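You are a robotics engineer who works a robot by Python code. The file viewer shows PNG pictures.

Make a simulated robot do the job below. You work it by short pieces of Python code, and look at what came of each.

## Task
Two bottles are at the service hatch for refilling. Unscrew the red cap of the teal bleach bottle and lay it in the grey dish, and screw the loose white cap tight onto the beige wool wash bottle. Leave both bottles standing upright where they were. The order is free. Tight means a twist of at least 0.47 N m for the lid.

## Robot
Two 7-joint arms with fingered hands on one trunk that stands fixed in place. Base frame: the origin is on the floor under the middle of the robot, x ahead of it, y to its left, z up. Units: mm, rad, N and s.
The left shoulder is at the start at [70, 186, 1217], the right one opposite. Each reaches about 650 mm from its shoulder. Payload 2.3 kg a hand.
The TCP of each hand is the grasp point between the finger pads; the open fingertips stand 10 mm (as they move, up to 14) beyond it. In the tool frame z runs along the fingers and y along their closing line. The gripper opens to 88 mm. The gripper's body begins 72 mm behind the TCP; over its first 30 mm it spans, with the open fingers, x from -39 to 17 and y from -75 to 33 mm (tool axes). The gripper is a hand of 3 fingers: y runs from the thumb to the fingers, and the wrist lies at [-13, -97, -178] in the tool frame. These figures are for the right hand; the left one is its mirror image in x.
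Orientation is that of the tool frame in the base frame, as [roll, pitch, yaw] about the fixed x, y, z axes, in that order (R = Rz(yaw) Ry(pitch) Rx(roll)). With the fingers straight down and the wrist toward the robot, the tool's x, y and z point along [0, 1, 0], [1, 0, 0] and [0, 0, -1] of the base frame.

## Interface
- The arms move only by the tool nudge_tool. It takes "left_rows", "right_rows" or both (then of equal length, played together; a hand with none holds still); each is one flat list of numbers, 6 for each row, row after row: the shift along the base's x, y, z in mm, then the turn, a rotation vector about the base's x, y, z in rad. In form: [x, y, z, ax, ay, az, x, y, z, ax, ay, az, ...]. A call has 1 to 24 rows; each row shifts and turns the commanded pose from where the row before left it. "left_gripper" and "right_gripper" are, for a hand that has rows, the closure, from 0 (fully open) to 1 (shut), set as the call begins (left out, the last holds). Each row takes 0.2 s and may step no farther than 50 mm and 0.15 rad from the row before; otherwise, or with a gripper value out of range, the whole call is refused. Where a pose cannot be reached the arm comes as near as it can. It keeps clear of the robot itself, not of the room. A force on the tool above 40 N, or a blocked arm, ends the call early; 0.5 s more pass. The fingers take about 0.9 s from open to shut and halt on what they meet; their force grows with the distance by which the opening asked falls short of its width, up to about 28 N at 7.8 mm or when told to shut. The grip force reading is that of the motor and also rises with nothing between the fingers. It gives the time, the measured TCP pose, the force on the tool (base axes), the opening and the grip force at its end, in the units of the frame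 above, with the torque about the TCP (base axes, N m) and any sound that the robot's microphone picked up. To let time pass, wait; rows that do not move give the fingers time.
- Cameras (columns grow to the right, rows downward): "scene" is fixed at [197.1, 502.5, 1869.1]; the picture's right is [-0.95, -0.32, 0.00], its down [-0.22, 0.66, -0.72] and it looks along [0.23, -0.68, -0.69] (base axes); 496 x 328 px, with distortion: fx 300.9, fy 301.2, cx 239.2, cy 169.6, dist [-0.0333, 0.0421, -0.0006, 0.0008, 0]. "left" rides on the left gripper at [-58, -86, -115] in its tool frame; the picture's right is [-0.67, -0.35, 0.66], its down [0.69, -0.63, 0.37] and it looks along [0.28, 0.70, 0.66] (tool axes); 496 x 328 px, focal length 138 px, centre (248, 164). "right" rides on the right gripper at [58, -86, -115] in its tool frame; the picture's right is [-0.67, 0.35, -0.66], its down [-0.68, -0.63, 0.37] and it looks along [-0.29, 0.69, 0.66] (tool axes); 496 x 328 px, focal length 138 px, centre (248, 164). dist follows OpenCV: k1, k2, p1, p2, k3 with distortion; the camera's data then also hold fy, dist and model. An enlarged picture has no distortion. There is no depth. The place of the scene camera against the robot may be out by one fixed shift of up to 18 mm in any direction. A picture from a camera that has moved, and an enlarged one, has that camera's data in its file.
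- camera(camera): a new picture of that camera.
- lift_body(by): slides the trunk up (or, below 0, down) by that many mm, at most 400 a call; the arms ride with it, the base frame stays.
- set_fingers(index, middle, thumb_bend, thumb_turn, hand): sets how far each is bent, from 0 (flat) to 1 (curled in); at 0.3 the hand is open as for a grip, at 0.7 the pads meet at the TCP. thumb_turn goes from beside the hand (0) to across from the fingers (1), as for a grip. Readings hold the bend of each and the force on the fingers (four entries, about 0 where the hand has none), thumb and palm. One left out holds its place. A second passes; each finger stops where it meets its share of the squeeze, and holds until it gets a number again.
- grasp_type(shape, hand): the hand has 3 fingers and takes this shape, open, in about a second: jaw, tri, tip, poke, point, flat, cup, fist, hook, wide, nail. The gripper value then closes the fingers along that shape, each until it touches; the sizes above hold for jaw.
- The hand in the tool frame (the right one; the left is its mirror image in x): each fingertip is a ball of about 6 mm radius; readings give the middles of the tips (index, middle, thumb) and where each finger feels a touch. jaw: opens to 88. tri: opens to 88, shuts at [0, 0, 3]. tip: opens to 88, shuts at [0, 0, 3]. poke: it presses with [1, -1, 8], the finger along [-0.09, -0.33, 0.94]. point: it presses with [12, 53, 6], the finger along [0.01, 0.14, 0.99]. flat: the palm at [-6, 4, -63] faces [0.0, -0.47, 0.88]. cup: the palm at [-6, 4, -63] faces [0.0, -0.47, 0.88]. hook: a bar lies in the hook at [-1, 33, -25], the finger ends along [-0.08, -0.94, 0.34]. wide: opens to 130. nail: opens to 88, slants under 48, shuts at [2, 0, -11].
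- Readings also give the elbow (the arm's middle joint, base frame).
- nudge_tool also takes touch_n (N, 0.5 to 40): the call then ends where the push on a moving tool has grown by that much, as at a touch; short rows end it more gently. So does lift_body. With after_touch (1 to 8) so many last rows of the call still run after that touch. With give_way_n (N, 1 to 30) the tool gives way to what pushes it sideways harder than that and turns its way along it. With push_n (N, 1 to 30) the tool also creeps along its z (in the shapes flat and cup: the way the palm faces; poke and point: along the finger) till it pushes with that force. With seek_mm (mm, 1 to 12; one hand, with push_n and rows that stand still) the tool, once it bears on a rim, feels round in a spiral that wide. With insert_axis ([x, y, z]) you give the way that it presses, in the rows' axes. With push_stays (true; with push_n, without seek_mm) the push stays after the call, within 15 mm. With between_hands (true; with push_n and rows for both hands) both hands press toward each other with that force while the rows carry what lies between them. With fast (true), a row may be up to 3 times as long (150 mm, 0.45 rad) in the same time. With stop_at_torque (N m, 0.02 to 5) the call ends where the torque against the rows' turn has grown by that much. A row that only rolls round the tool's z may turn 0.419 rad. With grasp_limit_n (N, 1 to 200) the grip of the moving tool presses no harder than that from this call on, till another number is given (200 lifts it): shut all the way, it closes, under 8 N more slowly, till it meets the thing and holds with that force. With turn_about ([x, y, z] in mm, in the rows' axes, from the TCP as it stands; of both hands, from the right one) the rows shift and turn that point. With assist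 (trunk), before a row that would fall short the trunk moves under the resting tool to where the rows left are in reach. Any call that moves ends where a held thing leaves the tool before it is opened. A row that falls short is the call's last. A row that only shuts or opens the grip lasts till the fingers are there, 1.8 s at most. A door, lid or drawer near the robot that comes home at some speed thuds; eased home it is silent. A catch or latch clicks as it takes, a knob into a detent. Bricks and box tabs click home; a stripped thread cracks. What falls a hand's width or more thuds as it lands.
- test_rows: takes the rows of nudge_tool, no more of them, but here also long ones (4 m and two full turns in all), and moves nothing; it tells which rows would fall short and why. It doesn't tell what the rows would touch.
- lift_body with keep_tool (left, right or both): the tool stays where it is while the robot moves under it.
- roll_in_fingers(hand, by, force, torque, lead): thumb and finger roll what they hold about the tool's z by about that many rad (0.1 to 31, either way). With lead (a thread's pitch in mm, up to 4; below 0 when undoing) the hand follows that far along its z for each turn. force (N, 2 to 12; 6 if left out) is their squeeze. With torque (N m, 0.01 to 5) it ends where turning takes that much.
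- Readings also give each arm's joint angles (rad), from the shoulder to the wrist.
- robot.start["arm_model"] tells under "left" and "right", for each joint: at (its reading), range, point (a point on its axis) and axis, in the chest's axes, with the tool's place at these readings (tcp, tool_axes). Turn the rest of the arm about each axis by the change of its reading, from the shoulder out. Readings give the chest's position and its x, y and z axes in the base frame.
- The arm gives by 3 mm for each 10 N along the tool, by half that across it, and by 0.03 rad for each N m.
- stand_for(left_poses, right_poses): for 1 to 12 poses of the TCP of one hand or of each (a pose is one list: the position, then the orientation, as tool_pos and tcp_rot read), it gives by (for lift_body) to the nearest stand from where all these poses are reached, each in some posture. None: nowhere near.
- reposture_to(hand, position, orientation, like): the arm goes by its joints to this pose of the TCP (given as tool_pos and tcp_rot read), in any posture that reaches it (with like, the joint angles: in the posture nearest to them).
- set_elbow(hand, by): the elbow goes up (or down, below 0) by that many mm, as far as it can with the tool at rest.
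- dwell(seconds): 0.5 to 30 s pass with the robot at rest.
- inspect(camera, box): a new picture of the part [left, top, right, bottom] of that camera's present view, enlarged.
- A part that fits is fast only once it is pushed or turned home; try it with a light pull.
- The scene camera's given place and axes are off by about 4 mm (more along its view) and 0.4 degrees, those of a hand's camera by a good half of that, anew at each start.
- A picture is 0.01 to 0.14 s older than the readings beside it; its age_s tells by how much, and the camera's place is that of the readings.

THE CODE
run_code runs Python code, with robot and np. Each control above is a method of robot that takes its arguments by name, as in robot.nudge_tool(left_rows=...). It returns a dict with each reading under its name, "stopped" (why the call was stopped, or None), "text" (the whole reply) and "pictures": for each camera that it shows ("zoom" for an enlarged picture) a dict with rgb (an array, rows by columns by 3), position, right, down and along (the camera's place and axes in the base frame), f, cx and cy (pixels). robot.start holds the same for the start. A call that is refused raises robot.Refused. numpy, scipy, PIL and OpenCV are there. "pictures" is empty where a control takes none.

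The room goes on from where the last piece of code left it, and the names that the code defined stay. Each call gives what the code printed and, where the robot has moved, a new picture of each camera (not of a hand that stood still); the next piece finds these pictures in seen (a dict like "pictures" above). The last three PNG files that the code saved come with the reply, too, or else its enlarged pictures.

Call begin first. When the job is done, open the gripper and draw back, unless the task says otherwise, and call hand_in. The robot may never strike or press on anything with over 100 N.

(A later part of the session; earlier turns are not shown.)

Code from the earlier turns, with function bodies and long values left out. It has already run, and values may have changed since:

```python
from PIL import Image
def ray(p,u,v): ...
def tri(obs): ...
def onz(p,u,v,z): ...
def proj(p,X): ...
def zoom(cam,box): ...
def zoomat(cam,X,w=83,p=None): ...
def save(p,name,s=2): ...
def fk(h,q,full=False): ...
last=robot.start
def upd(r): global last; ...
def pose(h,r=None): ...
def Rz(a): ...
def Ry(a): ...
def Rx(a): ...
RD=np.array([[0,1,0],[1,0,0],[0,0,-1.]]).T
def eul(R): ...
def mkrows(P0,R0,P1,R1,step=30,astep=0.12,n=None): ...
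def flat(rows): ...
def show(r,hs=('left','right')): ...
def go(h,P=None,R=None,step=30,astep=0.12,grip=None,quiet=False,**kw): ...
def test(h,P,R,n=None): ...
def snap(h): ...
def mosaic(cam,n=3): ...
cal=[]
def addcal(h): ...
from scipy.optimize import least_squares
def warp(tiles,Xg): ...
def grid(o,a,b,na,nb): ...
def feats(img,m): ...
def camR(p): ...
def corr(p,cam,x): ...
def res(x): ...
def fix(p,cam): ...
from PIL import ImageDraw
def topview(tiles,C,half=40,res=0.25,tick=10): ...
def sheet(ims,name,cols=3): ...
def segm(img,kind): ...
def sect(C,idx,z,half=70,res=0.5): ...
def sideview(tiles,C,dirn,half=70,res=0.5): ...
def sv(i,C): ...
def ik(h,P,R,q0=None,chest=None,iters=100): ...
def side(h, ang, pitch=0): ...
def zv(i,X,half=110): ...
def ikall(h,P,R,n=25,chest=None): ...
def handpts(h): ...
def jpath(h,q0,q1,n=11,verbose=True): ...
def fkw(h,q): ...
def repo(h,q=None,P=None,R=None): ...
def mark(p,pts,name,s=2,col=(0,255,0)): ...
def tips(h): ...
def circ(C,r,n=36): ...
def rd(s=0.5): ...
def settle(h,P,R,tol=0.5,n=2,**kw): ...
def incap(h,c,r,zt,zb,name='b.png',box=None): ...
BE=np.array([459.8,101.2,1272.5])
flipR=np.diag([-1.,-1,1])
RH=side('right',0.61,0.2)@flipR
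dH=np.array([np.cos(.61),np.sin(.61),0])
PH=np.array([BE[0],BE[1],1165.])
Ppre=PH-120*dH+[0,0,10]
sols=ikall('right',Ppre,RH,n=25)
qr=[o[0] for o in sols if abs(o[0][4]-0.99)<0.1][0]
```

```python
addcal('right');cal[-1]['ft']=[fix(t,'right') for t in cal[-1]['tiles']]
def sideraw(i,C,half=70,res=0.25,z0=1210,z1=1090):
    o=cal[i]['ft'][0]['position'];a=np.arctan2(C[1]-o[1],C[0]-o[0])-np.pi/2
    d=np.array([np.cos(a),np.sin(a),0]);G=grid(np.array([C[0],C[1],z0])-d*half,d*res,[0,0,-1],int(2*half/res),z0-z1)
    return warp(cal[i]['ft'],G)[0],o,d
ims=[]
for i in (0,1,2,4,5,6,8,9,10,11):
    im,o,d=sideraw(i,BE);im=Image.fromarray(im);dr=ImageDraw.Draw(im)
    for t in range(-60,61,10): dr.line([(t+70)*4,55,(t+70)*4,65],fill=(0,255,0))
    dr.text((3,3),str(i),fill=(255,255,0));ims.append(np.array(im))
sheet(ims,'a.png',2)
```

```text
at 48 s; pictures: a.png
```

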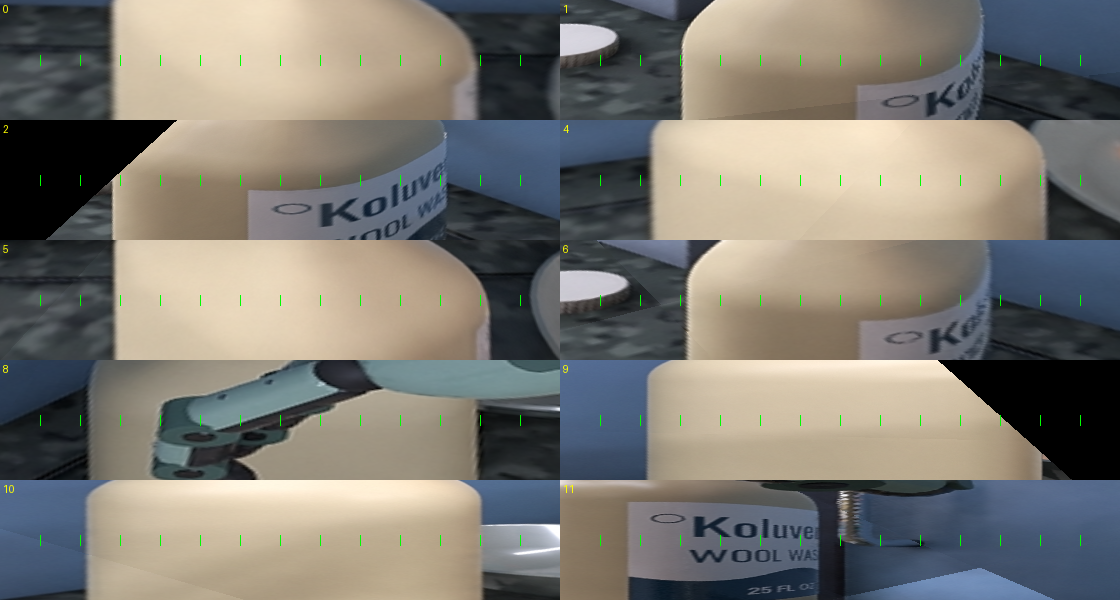

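```python
edges={0:(112,477),1:(122,423),2:(113,447),4:(92,486),5:(115,489),6:(128,431),8:(89,478),9:(88,482),10:(87,482)}
def outline(x,n=360):
    t=np.linspace(0,2*np.pi,n);e=2/x[4]
    p=np.c_[x[2]*np.sign(np.cos(t))*abs(np.cos(t))**e,x[3]*np.sign(np.sin(t))*abs(np.sin(t))**e]
    c,s=np.cos(x[5]),np.sin(x[5]);return p@np.array([[c,s],[-s,c]])+x[:2]
def fitsec(edges,C,x0):
    def f(x):
        p=outline(x);out=[]
        for i,(l,r) in edges.items():
            o=cal[i]['ft'][0]['position'][:2];v=C[:2]-o;D=np.linalg.norm(v);v=v/D;d=np.array([v[1],-v[0]])
            u=((p-o)@d)/((p-o)@v)*D
            out+=[u.min()-(l/4-70),u.max()-(r/4-70)]
        return out
    s=least_squares(f,x0);print(s.x,np.round(s.fun,1));return s.x
SB=fitsec(edges,BE,[460,101,48,35,3.5,0.61])
```

```text
[459.813  99.853  48.321  35.736   2.764   0.669] [ 0.8  0.4  1.   1.4 -0.7 -1.4  0.5  0.1 -0.4  0.1 -0.8 -0.4 -0.   0.2 -0.4 -0.6 -0.5 -0.5]
at 48 s; pictures: none, as the robot has not moved
```

```python
aH=0.645
RH=side('right',aH,0.15)@flipR;dH=np.array([np.cos(aH),np.sin(aH),0])
PH=np.array([459.8,100.5,1165.])-10*dH
go('right',PH-75*dH,RH,step=15)
settle('right',PH-75*dH,RH)
r=go('right',PH-25*dH,RH,step=8,touch_n=2)
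rd();show(last,('right',));print(tips('right'))
z=fix(zoom('left',[270,70,430,190]),'left')
ob=lambda S,z:np.c_[outline(S,60),np.full(60,z)]
mark(z,np.vstack([tips('right'),ob(SB,1165),circ(BE,17.5)]),'a.png')
z=fix(zoom('right',[110,90,350,280]),'right');_=mark(z,np.vstack([tips('right'),ob(SB,1165),ob(SB,1050)]),'b.png')
```

```text
t 49.7 stopped: None chest [5.2, 0.9, 1279.0] sound None
  right [390.6, 47.8, 1165.0] [3.14, 1.418, -2.5] F [0.5, 0.8, 0.9] T [0.0, 0.02, 0.01] gap 87.7 gf 0.1 ff [0.1, 0.0, 0.0, 0.0, 0.0, 0.2] q [1.05, 0.78, 1.83, 2.14, 1.19, 0.21, 1.66]
t 53.1 stopped: None chest [4.3, 1.4, 1278.1] sound None
  right [392.5, 48.7, 1164.7] [-3.139, 1.426, -2.485] F [0.0, -0.9, -0.3] T [-0.02, 0.01, 0.01] gap 87.7 gf 0.1 ff [0.0, 0.1, 0.0, 0.0, 0.0, 0.0] q [1.09, 0.79, 1.78, 2.13, 1.25, 0.17, 1.62]
t 55.6 stopped: None chest [5.4, 1.5, 1277.0] sound None
  right [432.9, 81.2, 1164.3] [3.13, 1.416, -2.512] F [0.7, 0.2, 0.1] T [-0.01, 0.03, 0.02] gap 87.7 gf 0.1 ff [0.0, 0.1, 0.0, 0.1, 0.0, 0.1] q [1.24, 0.61, 1.67, 1.88, 1.52, 0.12, 1.43]
t 56.1 stopped: None chest [5.4, 1.4, 1277.0] sound None
  right [433.1, 81.2, 1164.3] [3.13, 1.416, -2.512] F [-1.0, 0.5, -0.3] T [-0.04, -0.01, 0.01] gap 87.7 gf 0.1 ff [0.0, 0.1, 0.0, 0.0, 0.0, 0.0] q [1.24, 0.61, 1.67, 1.88, 1.52, 0.12, 1.43]
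[[ 405.201  121.658 1158.636]
 [ 406.59   123.535 1172.964]
 [ 463.997   42.245 1163.881]]
at 56 s; pictures: scene, right, a.png, b.png
```

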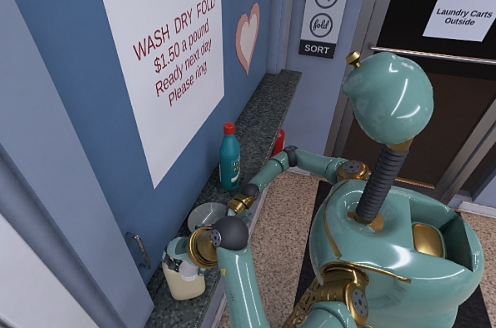

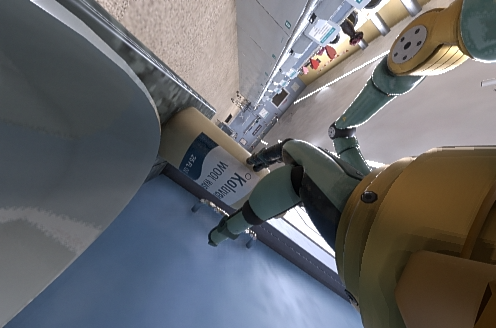

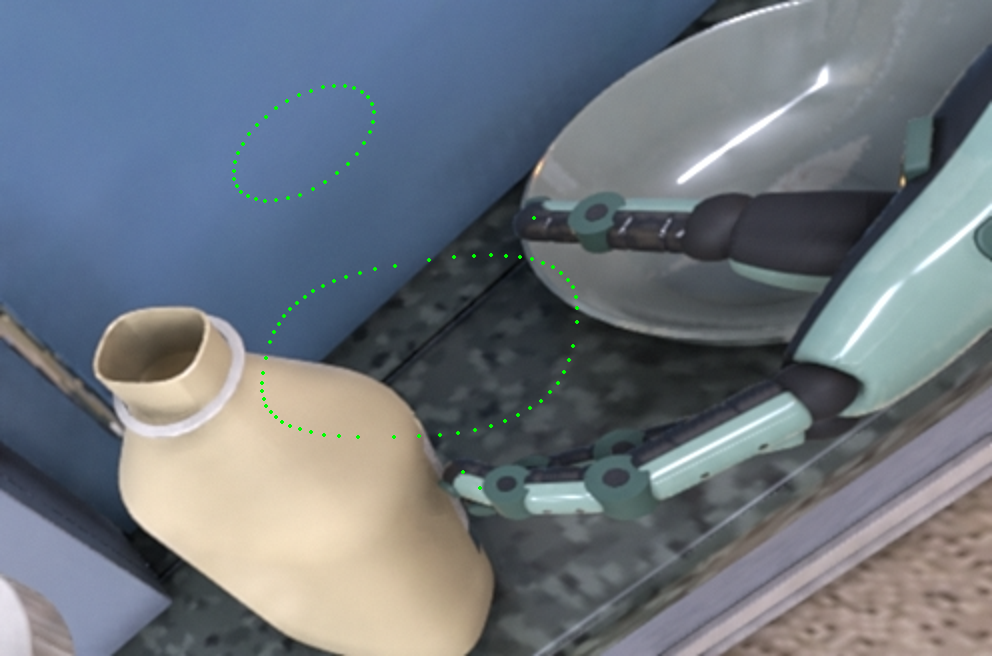

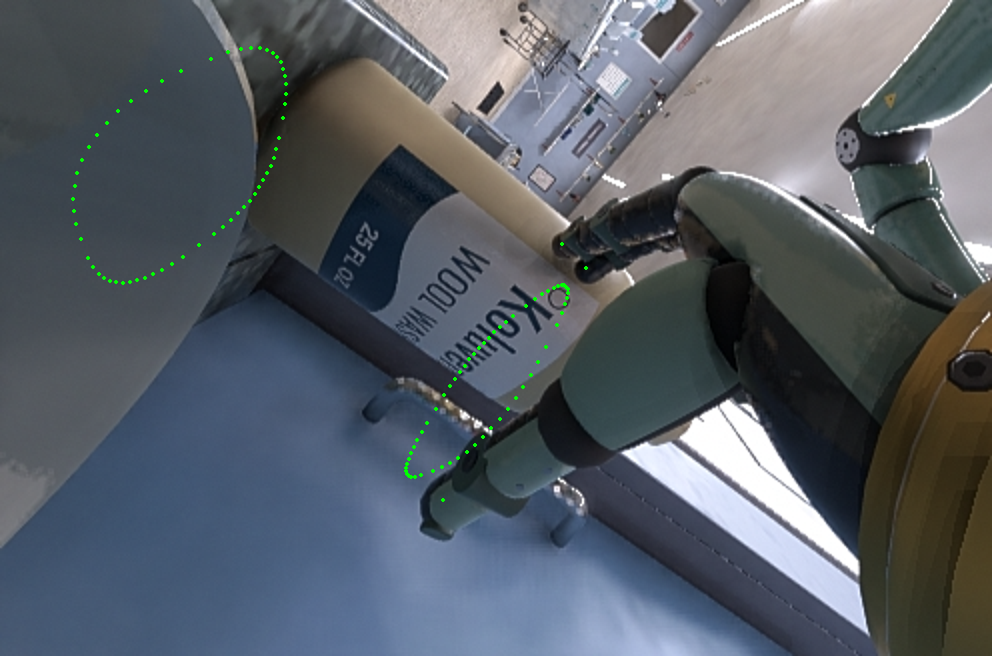

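```python
go('right',PH-80*dH,RH,step=12);rd()
def addc(h):
    addcal(h);cal[-1]['ft']=[fix(t,h) for t in cal[-1]['tiles']];return len(cal)-1
iL=addc('left');iR=addc('right');iS=addc('scene');print(iL,iR,iS)
G=grid([600,350,1044],[0,-0.8,0],[-0.8,0,0],1000,300)
sheet([warp(cal[i]['ft'],G)[0] for i in (4,iL,8,iS)],'a.png',1)
sheet([topview(cal[i]['ft'],[460,165,1272.5],half=50,res=0.25) for i in (iL,iS)]+[topview(cal[i]['ft'],[476.3,-265.9,1311],half=50,res=0.25) for i in (8,iS)],'b.png',2)
```

```text
t 57.7 stopped: None chest [5.6, 1.0, 1277.0] sound None
  right [385.4, 45.6, 1165.2] [3.14, 1.422, -2.503] F [-0.4, 0.2, -0.1] T [-0.03, 0.01, 0.02] gap 87.7 gf 0.1 ff [0.0, 0.0, 0.0, 0.1, 0.0, 0.0] q [1.02, 0.8, 1.86, 2.18, 1.15, 0.23, 1.7]
12 13 14
at 58 s; pictures: scene, right, a.png, b.png
```

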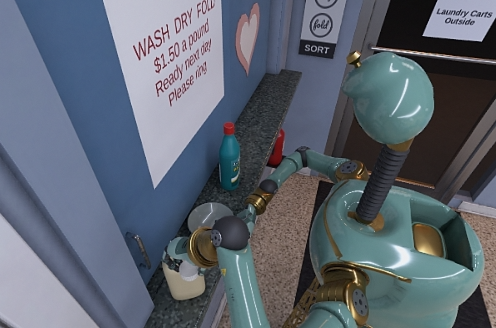

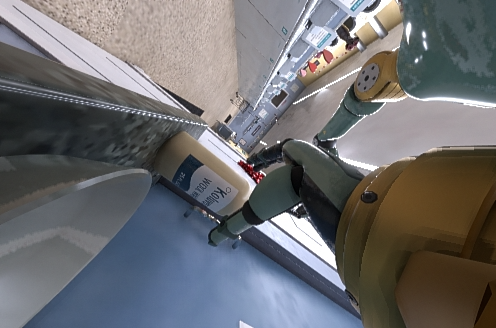

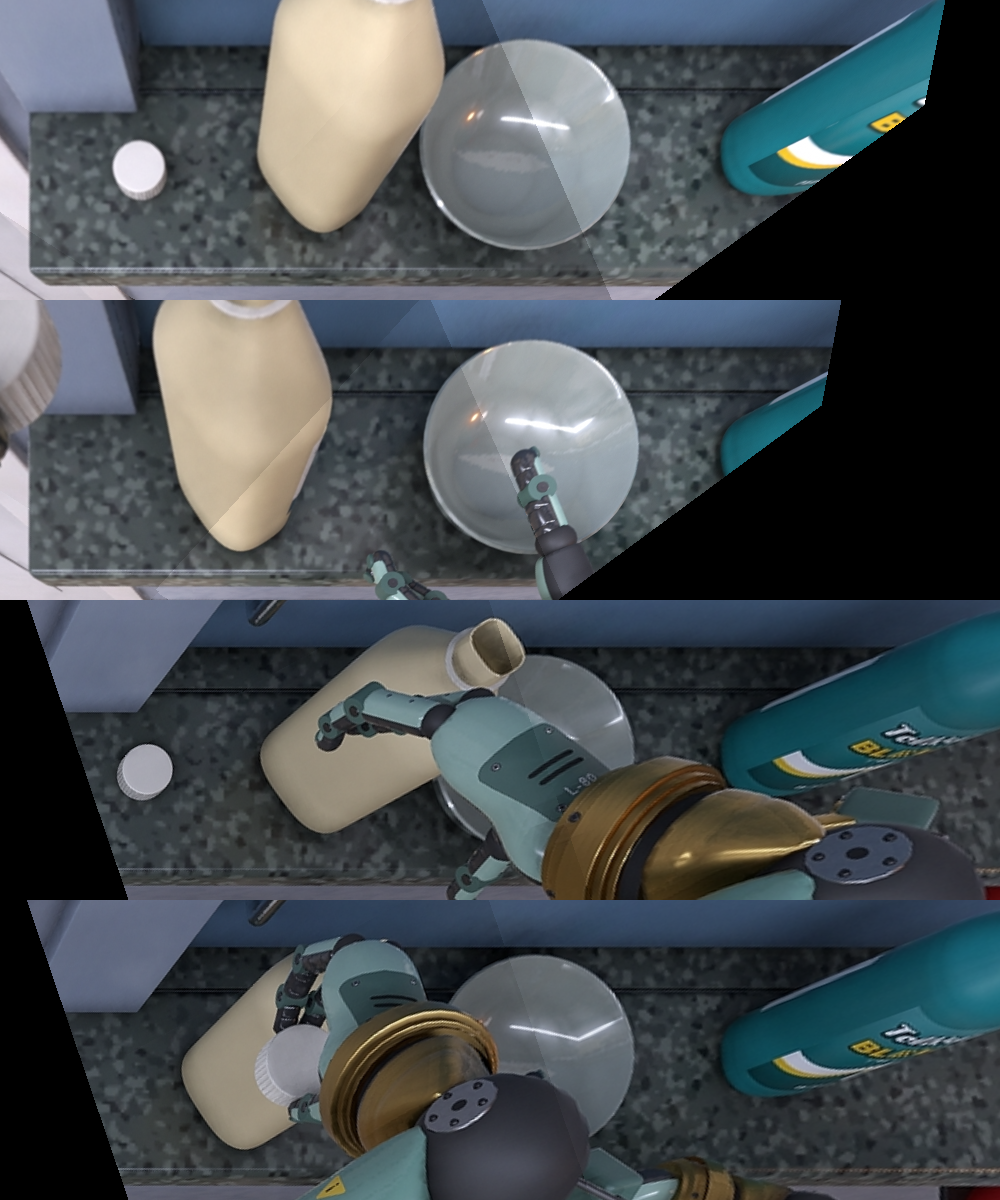

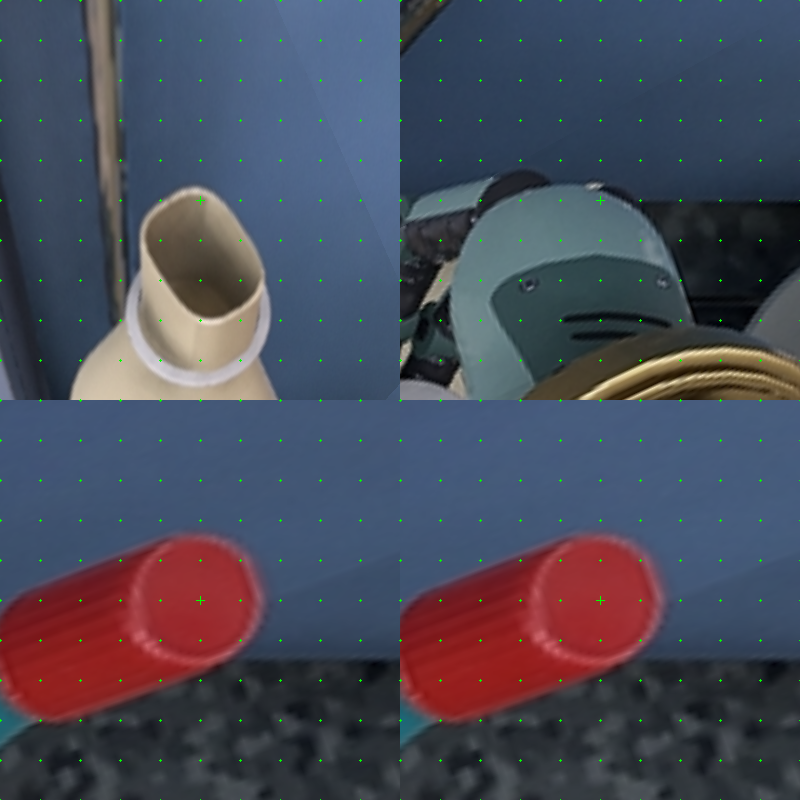

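```python
BE0=np.array([459.8,101.2,1272.5]);BE1=np.array([446.4,164.6,1272.5]);BE=BE1.copy()
SB0=SB.copy();SB=SB0.copy();SB[:2]+=(BE1-BE0)[:2]
PH=np.array([BE[0],BE[1]-0.7,1165.])-10*dH
print(test('right',PH-80*dH,RH),test('right',PH,RH))
go('right',PH-80*dH,RH,step=15)
settle('right',PH-80*dH,RH,n=1)
def look_hold():
    z=fix(zoom('left',[255,95,415,215]),'left')
    mark(z,np.vstack([tips('right'),ob(SB,1165),circ(BE,17.5)]),'a.png')
    z=fix(zoom('right',[110,90,350,280]),'right');mark(z,np.vstack([tips('right'),ob(SB,1165),ob(SB,1050)]),'b.png')
look_hold()
```

```text
every row is in reach
right fingertips at the last pose, as now bent (base frame): [[348.0, 149.0, 1160.0], [350.0, 152.0, 1174.0], [407.0, 70.0, 1165.0]] every row is in reach
right fingertips at the last pose, as now bent (base frame): [[412.0, 197.0, 1160.0], [413.0, 200.0, 1174.0], [471.0, 118.0, 1165.0]]
t 60.2 stopped: None chest [5.2, 2.7, 1277.1] sound None
  right [375.6, 110.1, 1166.6] [-3.122, 1.423, -2.474] F [-0.2, -0.4, -0.7] T [0.03, -0.02, -0.01] gap 87.7 gf 0.0 ff [0.0, 0.0, 0.1, 0.0, 0.0, 0.0] q [0.87, 0.48, 1.99, 2.11, 0.8, 0.47, 1.88]
t 61.6 stopped: None chest [5.2, 2.6, 1277.1] sound None
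  right [374.5, 109.4, 1162.9] [-3.122, 1.423, -2.474] F [0.1, -0.9, 0.0] T [-0.02, -0.01, 0.0] gap 87.7 gf 0.1 ff [0.0, 0.1, 0.0, 0.0, 0.1, 0.0] q [0.86, 0.48, 1.99, 2.12, 0.8, 0.47, 1.88]
at 62 s; pictures: scene, right, a.png, b.png
```

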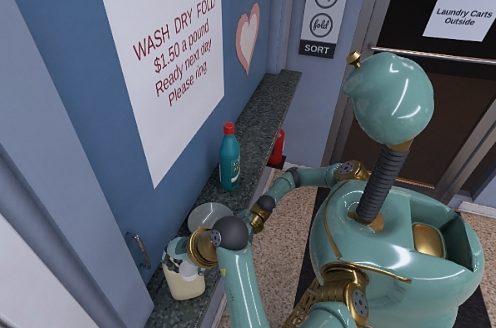

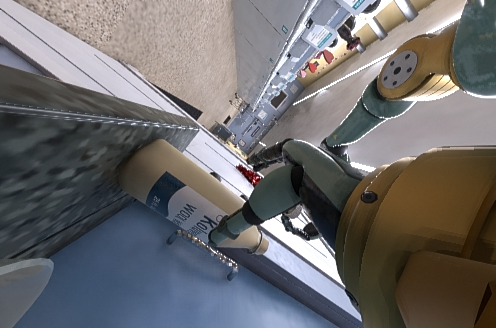

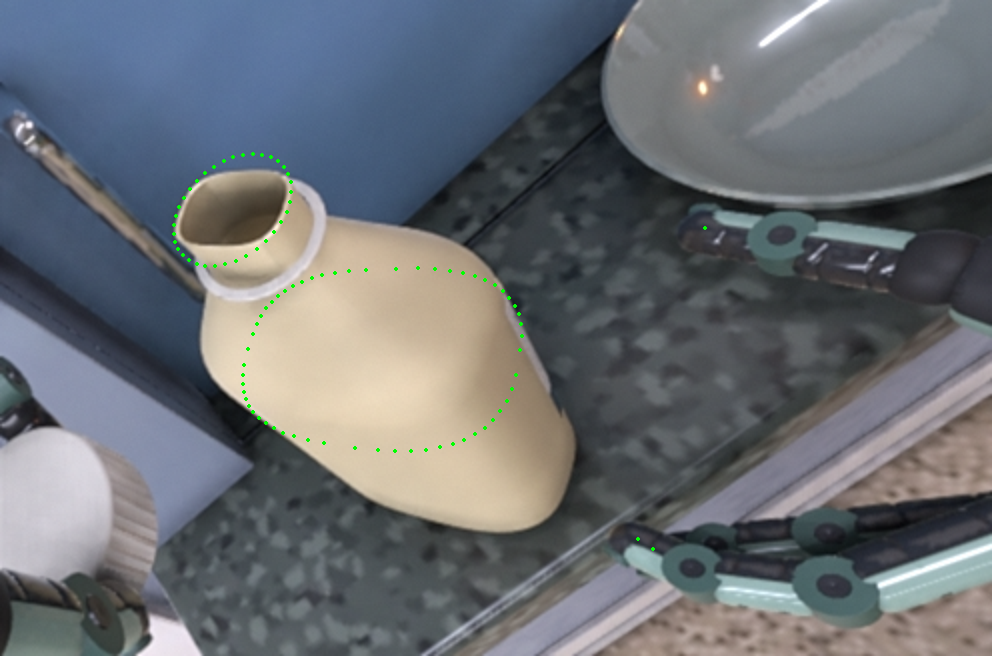

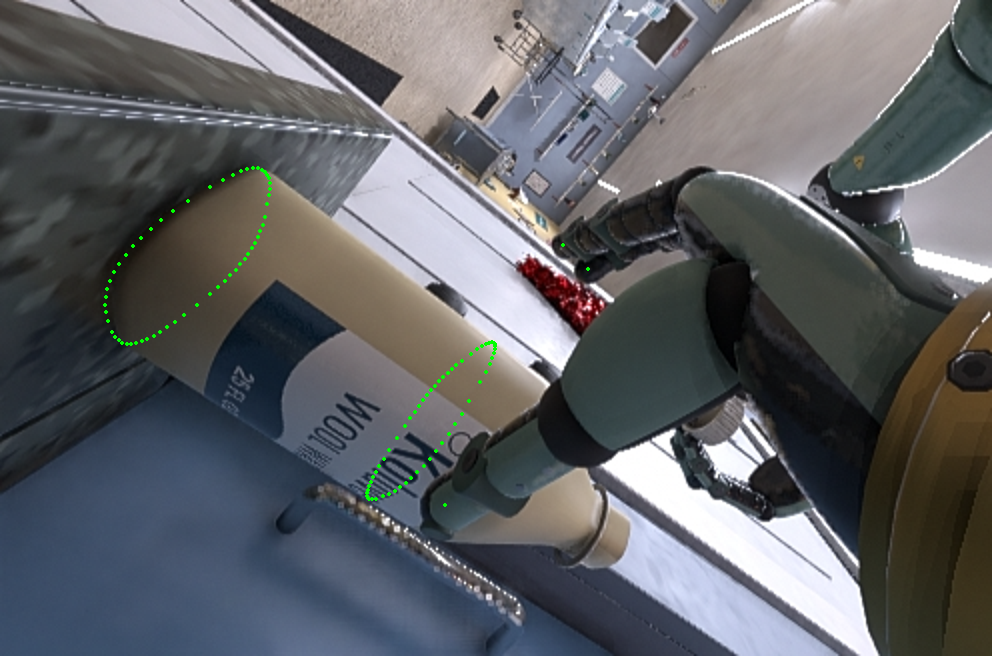

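```python
r=go('right',PH-30*dH,RH,step=8,touch_n=2);rd()
print(last['right_finger forces'])
if not r['stopped']:
    r=go('right',PH,RH,step=5,touch_n=2);rd()
show(last,('right',));print(PH,tips('right'),last.get('right_touch'))
look_hold()
```

```text
t 64.8 stopped: None chest [5.7, 3.0, 1277.1] sound None
  right [413.5, 140.6, 1165.4] [3.092, 1.418, -2.546] F [0.5, -0.1, 0.2] T [0.01, 0.03, 0.0] gap 87.7 gf 0.1 ff [0.1, 0.1, 0.0, 0.1, 0.0, 0.0] q [1.01, 0.34, 1.91, 1.84, 0.94, 0.37, 1.81]
[0.0, 0.0, 0.0, 0.0, 0.0, 0.0]
t 67.2 stopped: None chest [7.4, 2.8, 1276.0] sound None
  right [439.3, 157.9, 1165.9] [-3.115, 1.421, -2.471] F [-0.5, -0.7, 0.8] T [-0.04, -0.01, -0.01] gap 87.7 gf 0.0 ff [0.0, 0.0, 0.0, 0.1, 0.2, 0.1] q [1.15, 0.27, 1.8, 1.65, 1.12, 0.25, 1.7]
t 67.7 stopped: None chest [7.3, 2.7, 1276.0] sound None
  right [439.4, 157.7, 1165.8] [-3.115, 1.421, -2.471] F [-0.7, -0.7, 0.6] T [-0.02, 0.01, 0.02] gap 87.7 gf 0.0 ff [0.1, 0.0, 0.0, 0.0, 0.0, 0.1] q [1.15, 0.27, 1.8, 1.65, 1.12, 0.25, 1.7]
[ 438.409  157.888 1165.   ] [[ 411.413  198.058 1159.863]
 [ 412.688  199.962 1174.198]
 [ 470.426  118.845 1165.675]] None
at 68 s; pictures: scene, right, a.png, b.png
```

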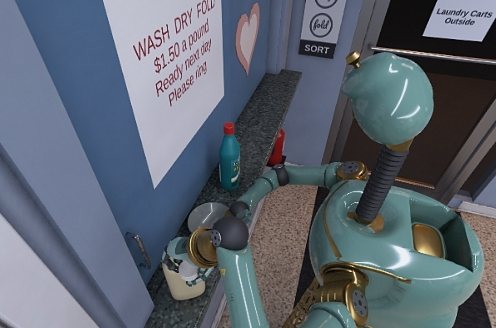

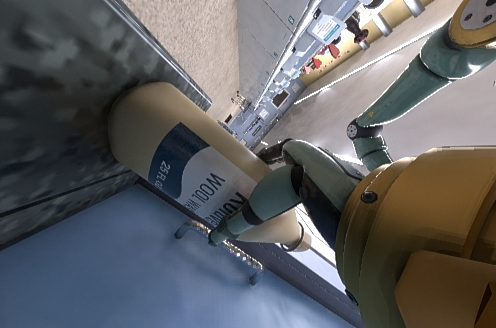

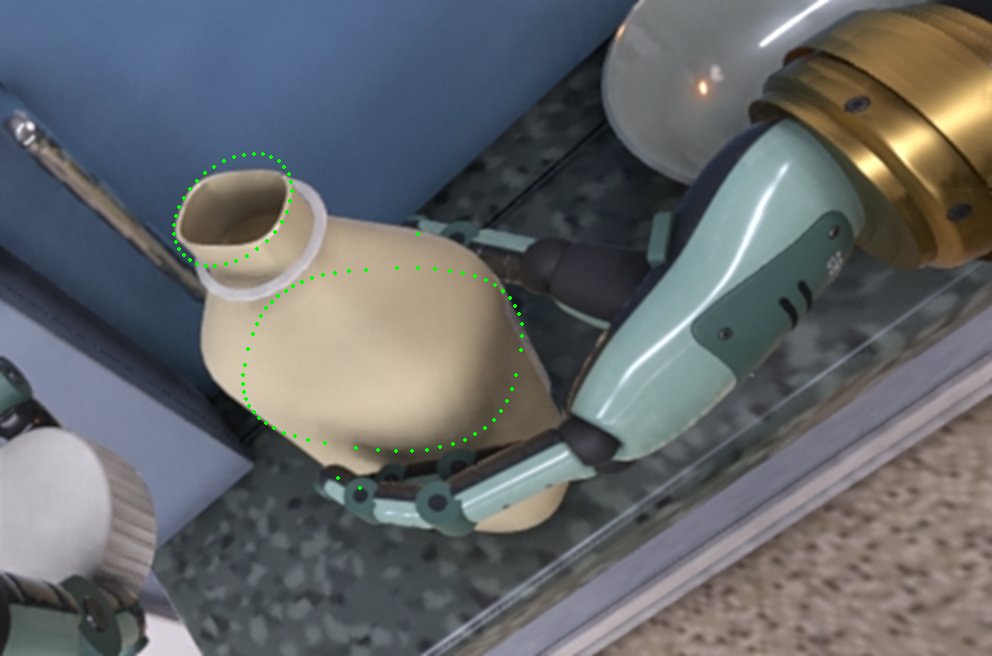

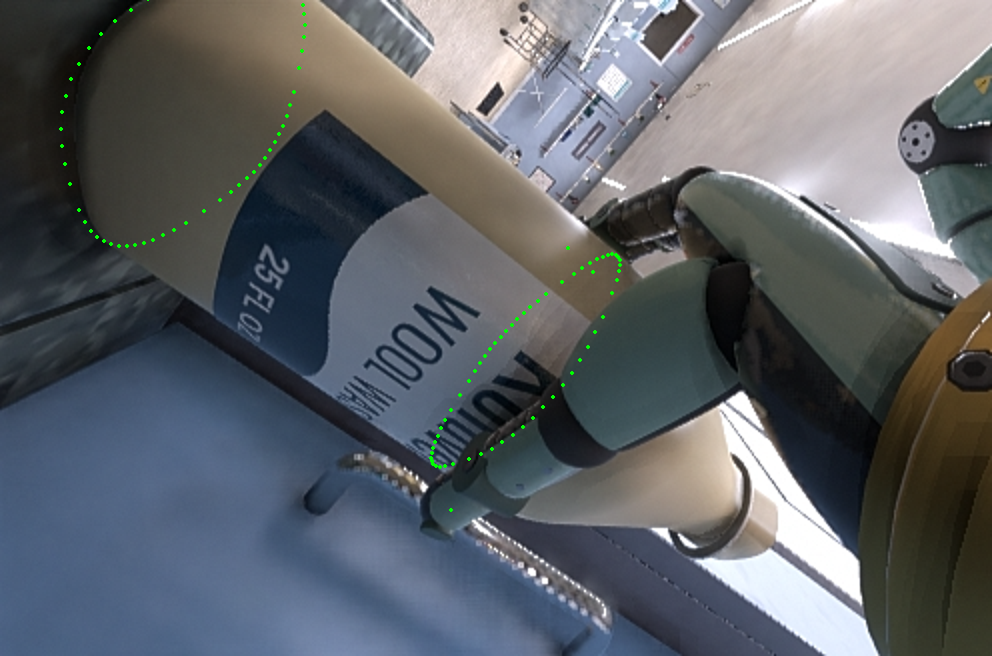

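```python
def nudge(h,d=(0,0,0),w=(0,0,0),n=1,grip=None,quiet=False,**kw):
    row=list(np.r_[np.array(d,float)/n,np.array(w,float)/n]);a={h+'_rows':flat([row]*n)}
    if grip is not None:a[h+'_gripper']=grip
    r=upd(robot.nudge_tool(**a,**kw))
    if not quiet or r['stopped']:show(r,(h,))
    return r
nudge('right',4*dH,n=2,touch_n=2)
r=nudge('right',n=4,grip=1.0,grasp_limit_n=6);print(r.get('right_touch'),r['right_fingertips'])
rd(1);show(last,('right',));print(last.get('right_touch'))
look_hold()
```

```text
t 69.1 stopped: None chest [7.4, 2.7, 1276.0] sound None
  right [444.6, 161.0, 1165.7] [-3.115, 1.421, -2.471] F [1.0, 0.9, -0.7] T [0.01, -0.01, -0.01] gap 87.7 gf 0.2 ff [0.1, 0.1, 0.0, 0.0, 0.0, 0.0] q [1.17, 0.25, 1.78, 1.62, 1.15, 0.23, 1.68]
t 70.6 stopped: None chest [7.5, 2.3, 1276.0] sound None
  right [445.2, 159.7, 1165.2] [-3.115, 1.421, -2.472] F [-0.5, -0.3, 0.3] T [0.0, 0.0, -0.02] gap 65.6 gf 6.5 ff [4.1, 1.6, 0.1, 0.0, 5.8, 0.0] q [1.16, 0.25, 1.78, 1.62, 1.15, 0.23, 1.69]
[[5.1, 33.9, 3.7], [-8.6, 33.6, 2.6], [-0.2, -33.7, 2.7]] [[5.4, 38.2, 5.1], [-8.5, 38.1, 2.9], [-0.5, -38.5, 2.7]]
t 71.6 stopped: None chest [7.5, 2.8, 1276.0] sound None
  right [445.2, 160.1, 1165.1] [-3.115, 1.421, -2.471] F [0.0, 0.5, 0.6] T [0.0, -0.03, -0.01] gap 64.8 gf 6.3 ff [4.0, 1.7, 0.0, 0.1, 5.8, 0.0] q [1.16, 0.25, 1.78, 1.62, 1.15, 0.23, 1.69]
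[[5.2, 33.5, 3.0], [-8.8, 33.8, 3.0], [0.5, -34.9, 3.3]]
at 72 s; pictures: scene, right, a.png, b.png
```

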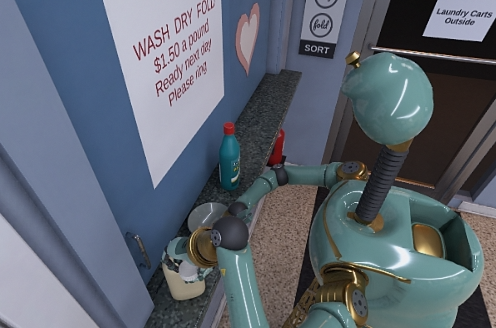

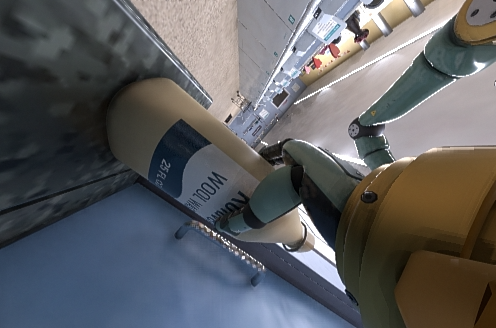

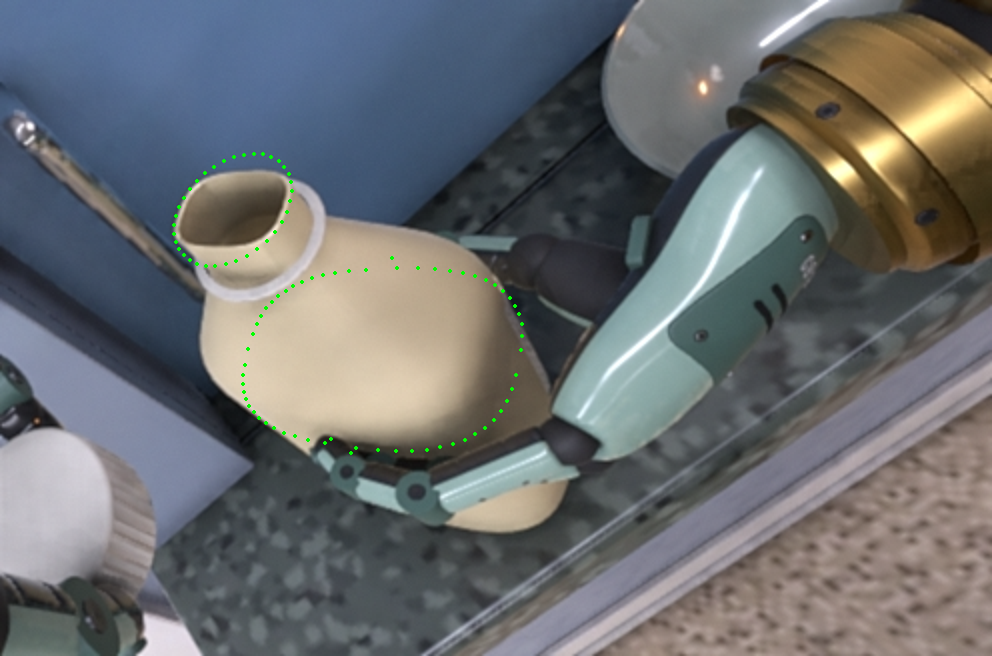

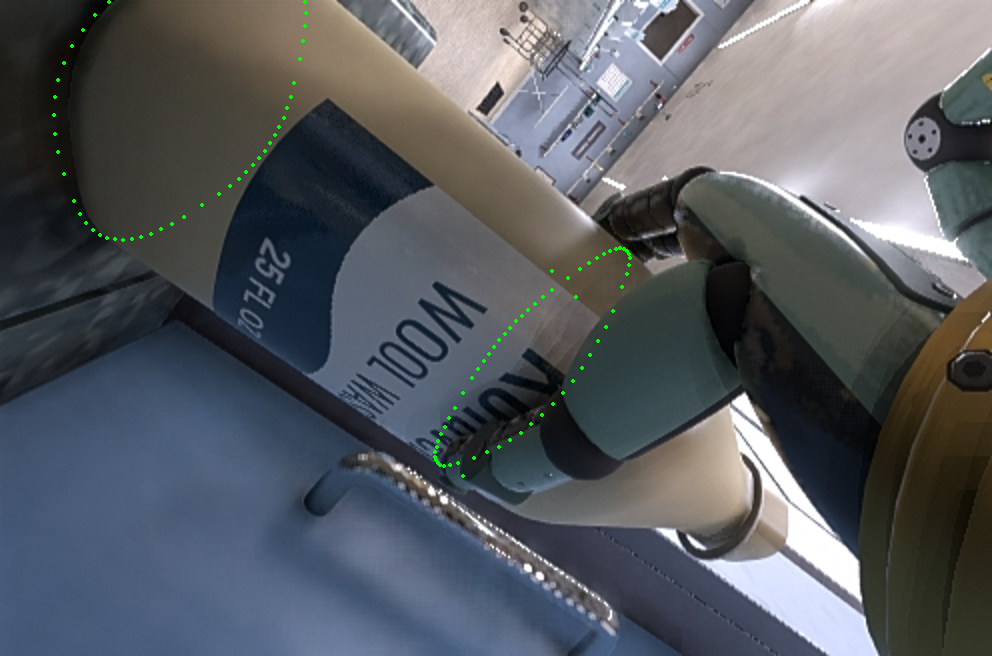

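```python
r=nudge('right',n=6,grip=1.0,grasp_limit_n=28);rd(1);show(last,('right',));print(last.get('right_touch'),last['right_fingertips'])
sheet([topview([fix(zoom('left',[255,95,355,161]),'left')],BE,half=30,res=0.2)],'c.png',1)
for y in (0.9,0.7,-1.0,-1.3): print(y,ik('left',[BE[0],BE[1],1272],Rz(y)@RD))
Rs=Rz(0.7)@RD
print(test('left',[BE[0],BE[1],1310],Rs))
look_hold()
```

```text
t 72.9 stopped: None chest [6.7, 2.0, 1277.0] sound None
  right [445.2, 159.6, 1165.1] [-3.096, 1.42, -2.451] F [-0.1, -1.4, 0.2] T [-0.07, -0.01, -0.07] gap 62.4 gf 27.7 ff [17.9, 9.4, 0.1, 0.0, 27.7, 0.0] q [1.16, 0.25, 1.78, 1.62, 1.14, 0.24, 1.69]
t 73.9 stopped: None chest [6.8, 2.0, 1277.0] sound None
  right [445.2, 159.7, 1165.1] [-3.096, 1.42, -2.451] F [0.3, -1.2, 0.0] T [-0.08, -0.03, -0.05] gap 62.2 gf 27.7 ff [17.9, 9.3, 0.0, 0.0, 27.7, 0.0] q [1.16, 0.25, 1.78, 1.62, 1.15, 0.24, 1.69]
[[4.8, 34.2, 2.8], [-9.1, 33.8, 3.3], [-0.3, -33.7, 2.8]] [[5.4, 36.9, 3.3], [-8.9, 37.8, 3.0], [0.0, -38.0, 2.7]]
0.9 (array([ 2.41 ,  0.369,  1.097,  1.461, -1.436, -1.719,  1.752]), 0.0, array([ 228.77 ,  252.256, 1433.091]), array([ 372.288,   96.681, 1451.332]))
0.7 (array([ 2.342,  0.49 ,  1.249,  1.564, -1.557, -1.715,  1.614]), 0.0, array([ 230.672,  277.127, 1418.429]), array([ 360.189,  111.973, 1451.333]))
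-1.0 (array([ 1.899,  0.781,  1.851,  1.31 , -1.219, -1.516, -0.345]), 0.0, array([ 239.797,  334.054, 1338.938]), array([ 400.84 ,  252.985, 1451.307]))
-1.3 (array([ 1.855,  0.664,  1.932,  1.06 , -1.149, -1.685, -0.71 ]), 0.0, array([ 256.765,  312.587, 1337.683]), array([ 428.808,  261.334, 1451.299]))
every row is in reach
left fingertips at the last pose, as now bent (base frame): [[462.0, 170.0, 1306.0], [453.0, 182.0, 1307.0], [424.0, 146.0, 1307.0]]
at 74 s; pictures: scene, c.png, a.png, b.png
```

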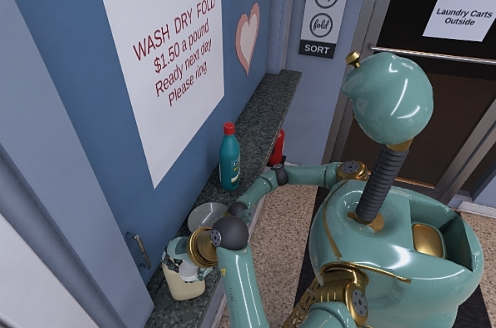

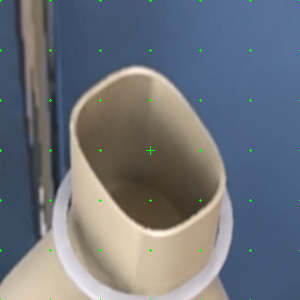

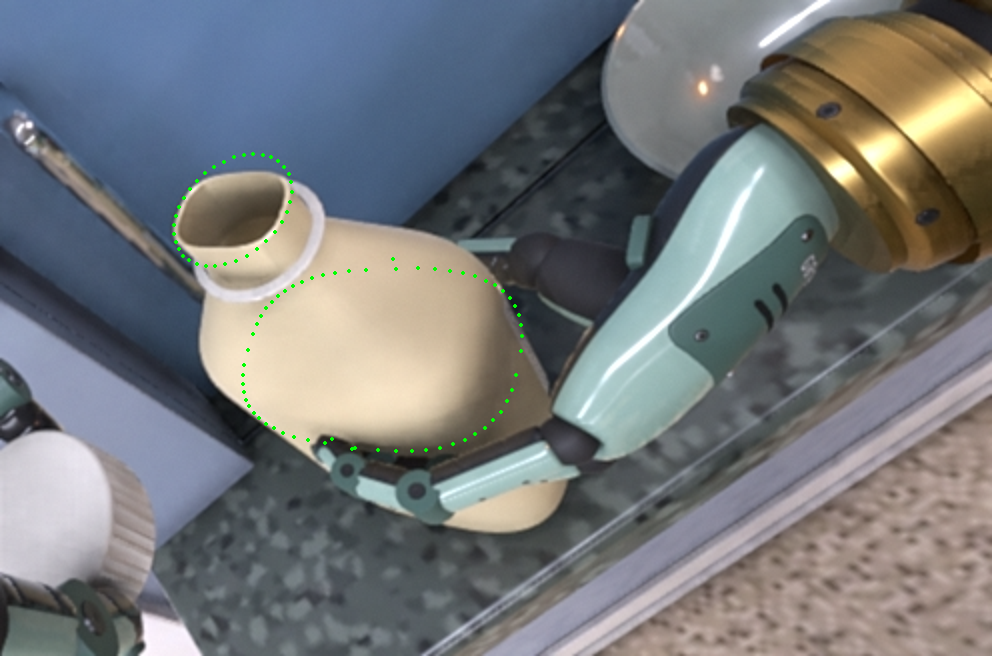

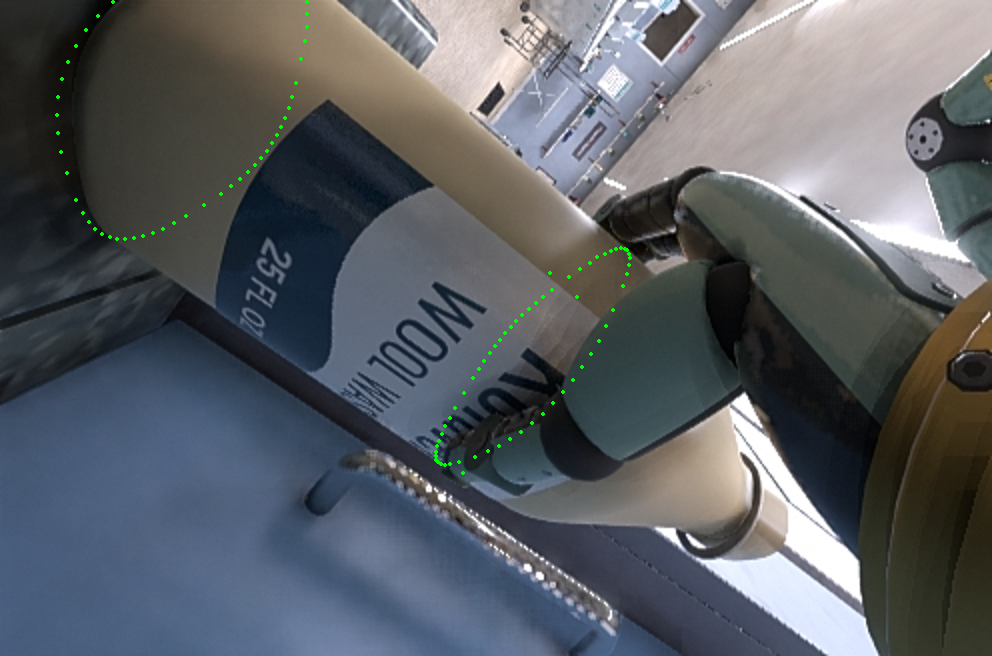

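```python
BE=np.array([446.2,165.0,1272.5])
cin=np.array([1.5,-3.3,0])
Pt=BE-Rs@cin;Pt[2]=1303
go('left',[Pt[0],Pt[1],1320],Rs,step=15)
go('left',Pt,Rs,step=8,touch_n=3)
settle('left',Pt,Rs,n=1)
def capviews():
    P,R=pose('left')
    zl=fix(zoom('left',[215,155,315,221]),'left')
    pr=snap('right');zr=fix(zoomat('right',[BE[0],BE[1],(P[2]+1255)/2],w=100,p=pr),'right')
    ps=snap('scene');zs=fix(zoomat('scene',[BE[0],BE[1],(P[2]+1255)/2],w=83,p=ps),'scene')
    return zl,zr,zs
zl,zr,zs=capviews();save(zl,'a.png');save(zr,'b.png');save(zs,'c.png')
```

```text
t 76.5 stopped: None chest [7.2, 1.6, 1277.0] sound None
  left [450.2, 163.4, 1321.8] [3.14, -0.004, 2.269] F [-1.0, -0.1, -0.2] T [0.02, 0.0, 0.01] gap 28.7 gf 13.9 ff [9.1, 5.9, 0.0, 0.0, 14.1, 0.1] q [2.43, 0.4, 1.24, 1.35, -1.48, -1.76, 1.45]
t 77.8 stopped: None chest [7.2, 1.6, 1277.0] sound None
  left [447.5, 165.8, 1301.8] [-3.139, 0.004, 2.268] F [0.4, 0.7, 0.4] T [0.01, -0.02, 0.03] gap 28.1 gf 13.2 ff [8.3, 6.1, 0.1, 0.0, 13.6, 0.1] q [2.42, 0.46, 1.21, 1.45, -1.5, -1.72, 1.52]
t 79.2 stopped: None chest [7.2, 1.6, 1277.0] sound None
  left [450.2, 166.3, 1303.1] [3.141, -0.003, 2.269] F [0.9, 0.1, -0.3] T [0.0, -0.02, 0.0] gap 28.1 gf 14.1 ff [8.2, 6.1, 0.1, 0.0, 13.6, 0.1] q [2.42, 0.44, 1.21, 1.43, -1.5, -1.72, 1.5]
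at 79 s; pictures: scene, left, a.png, b.png, c.png
```

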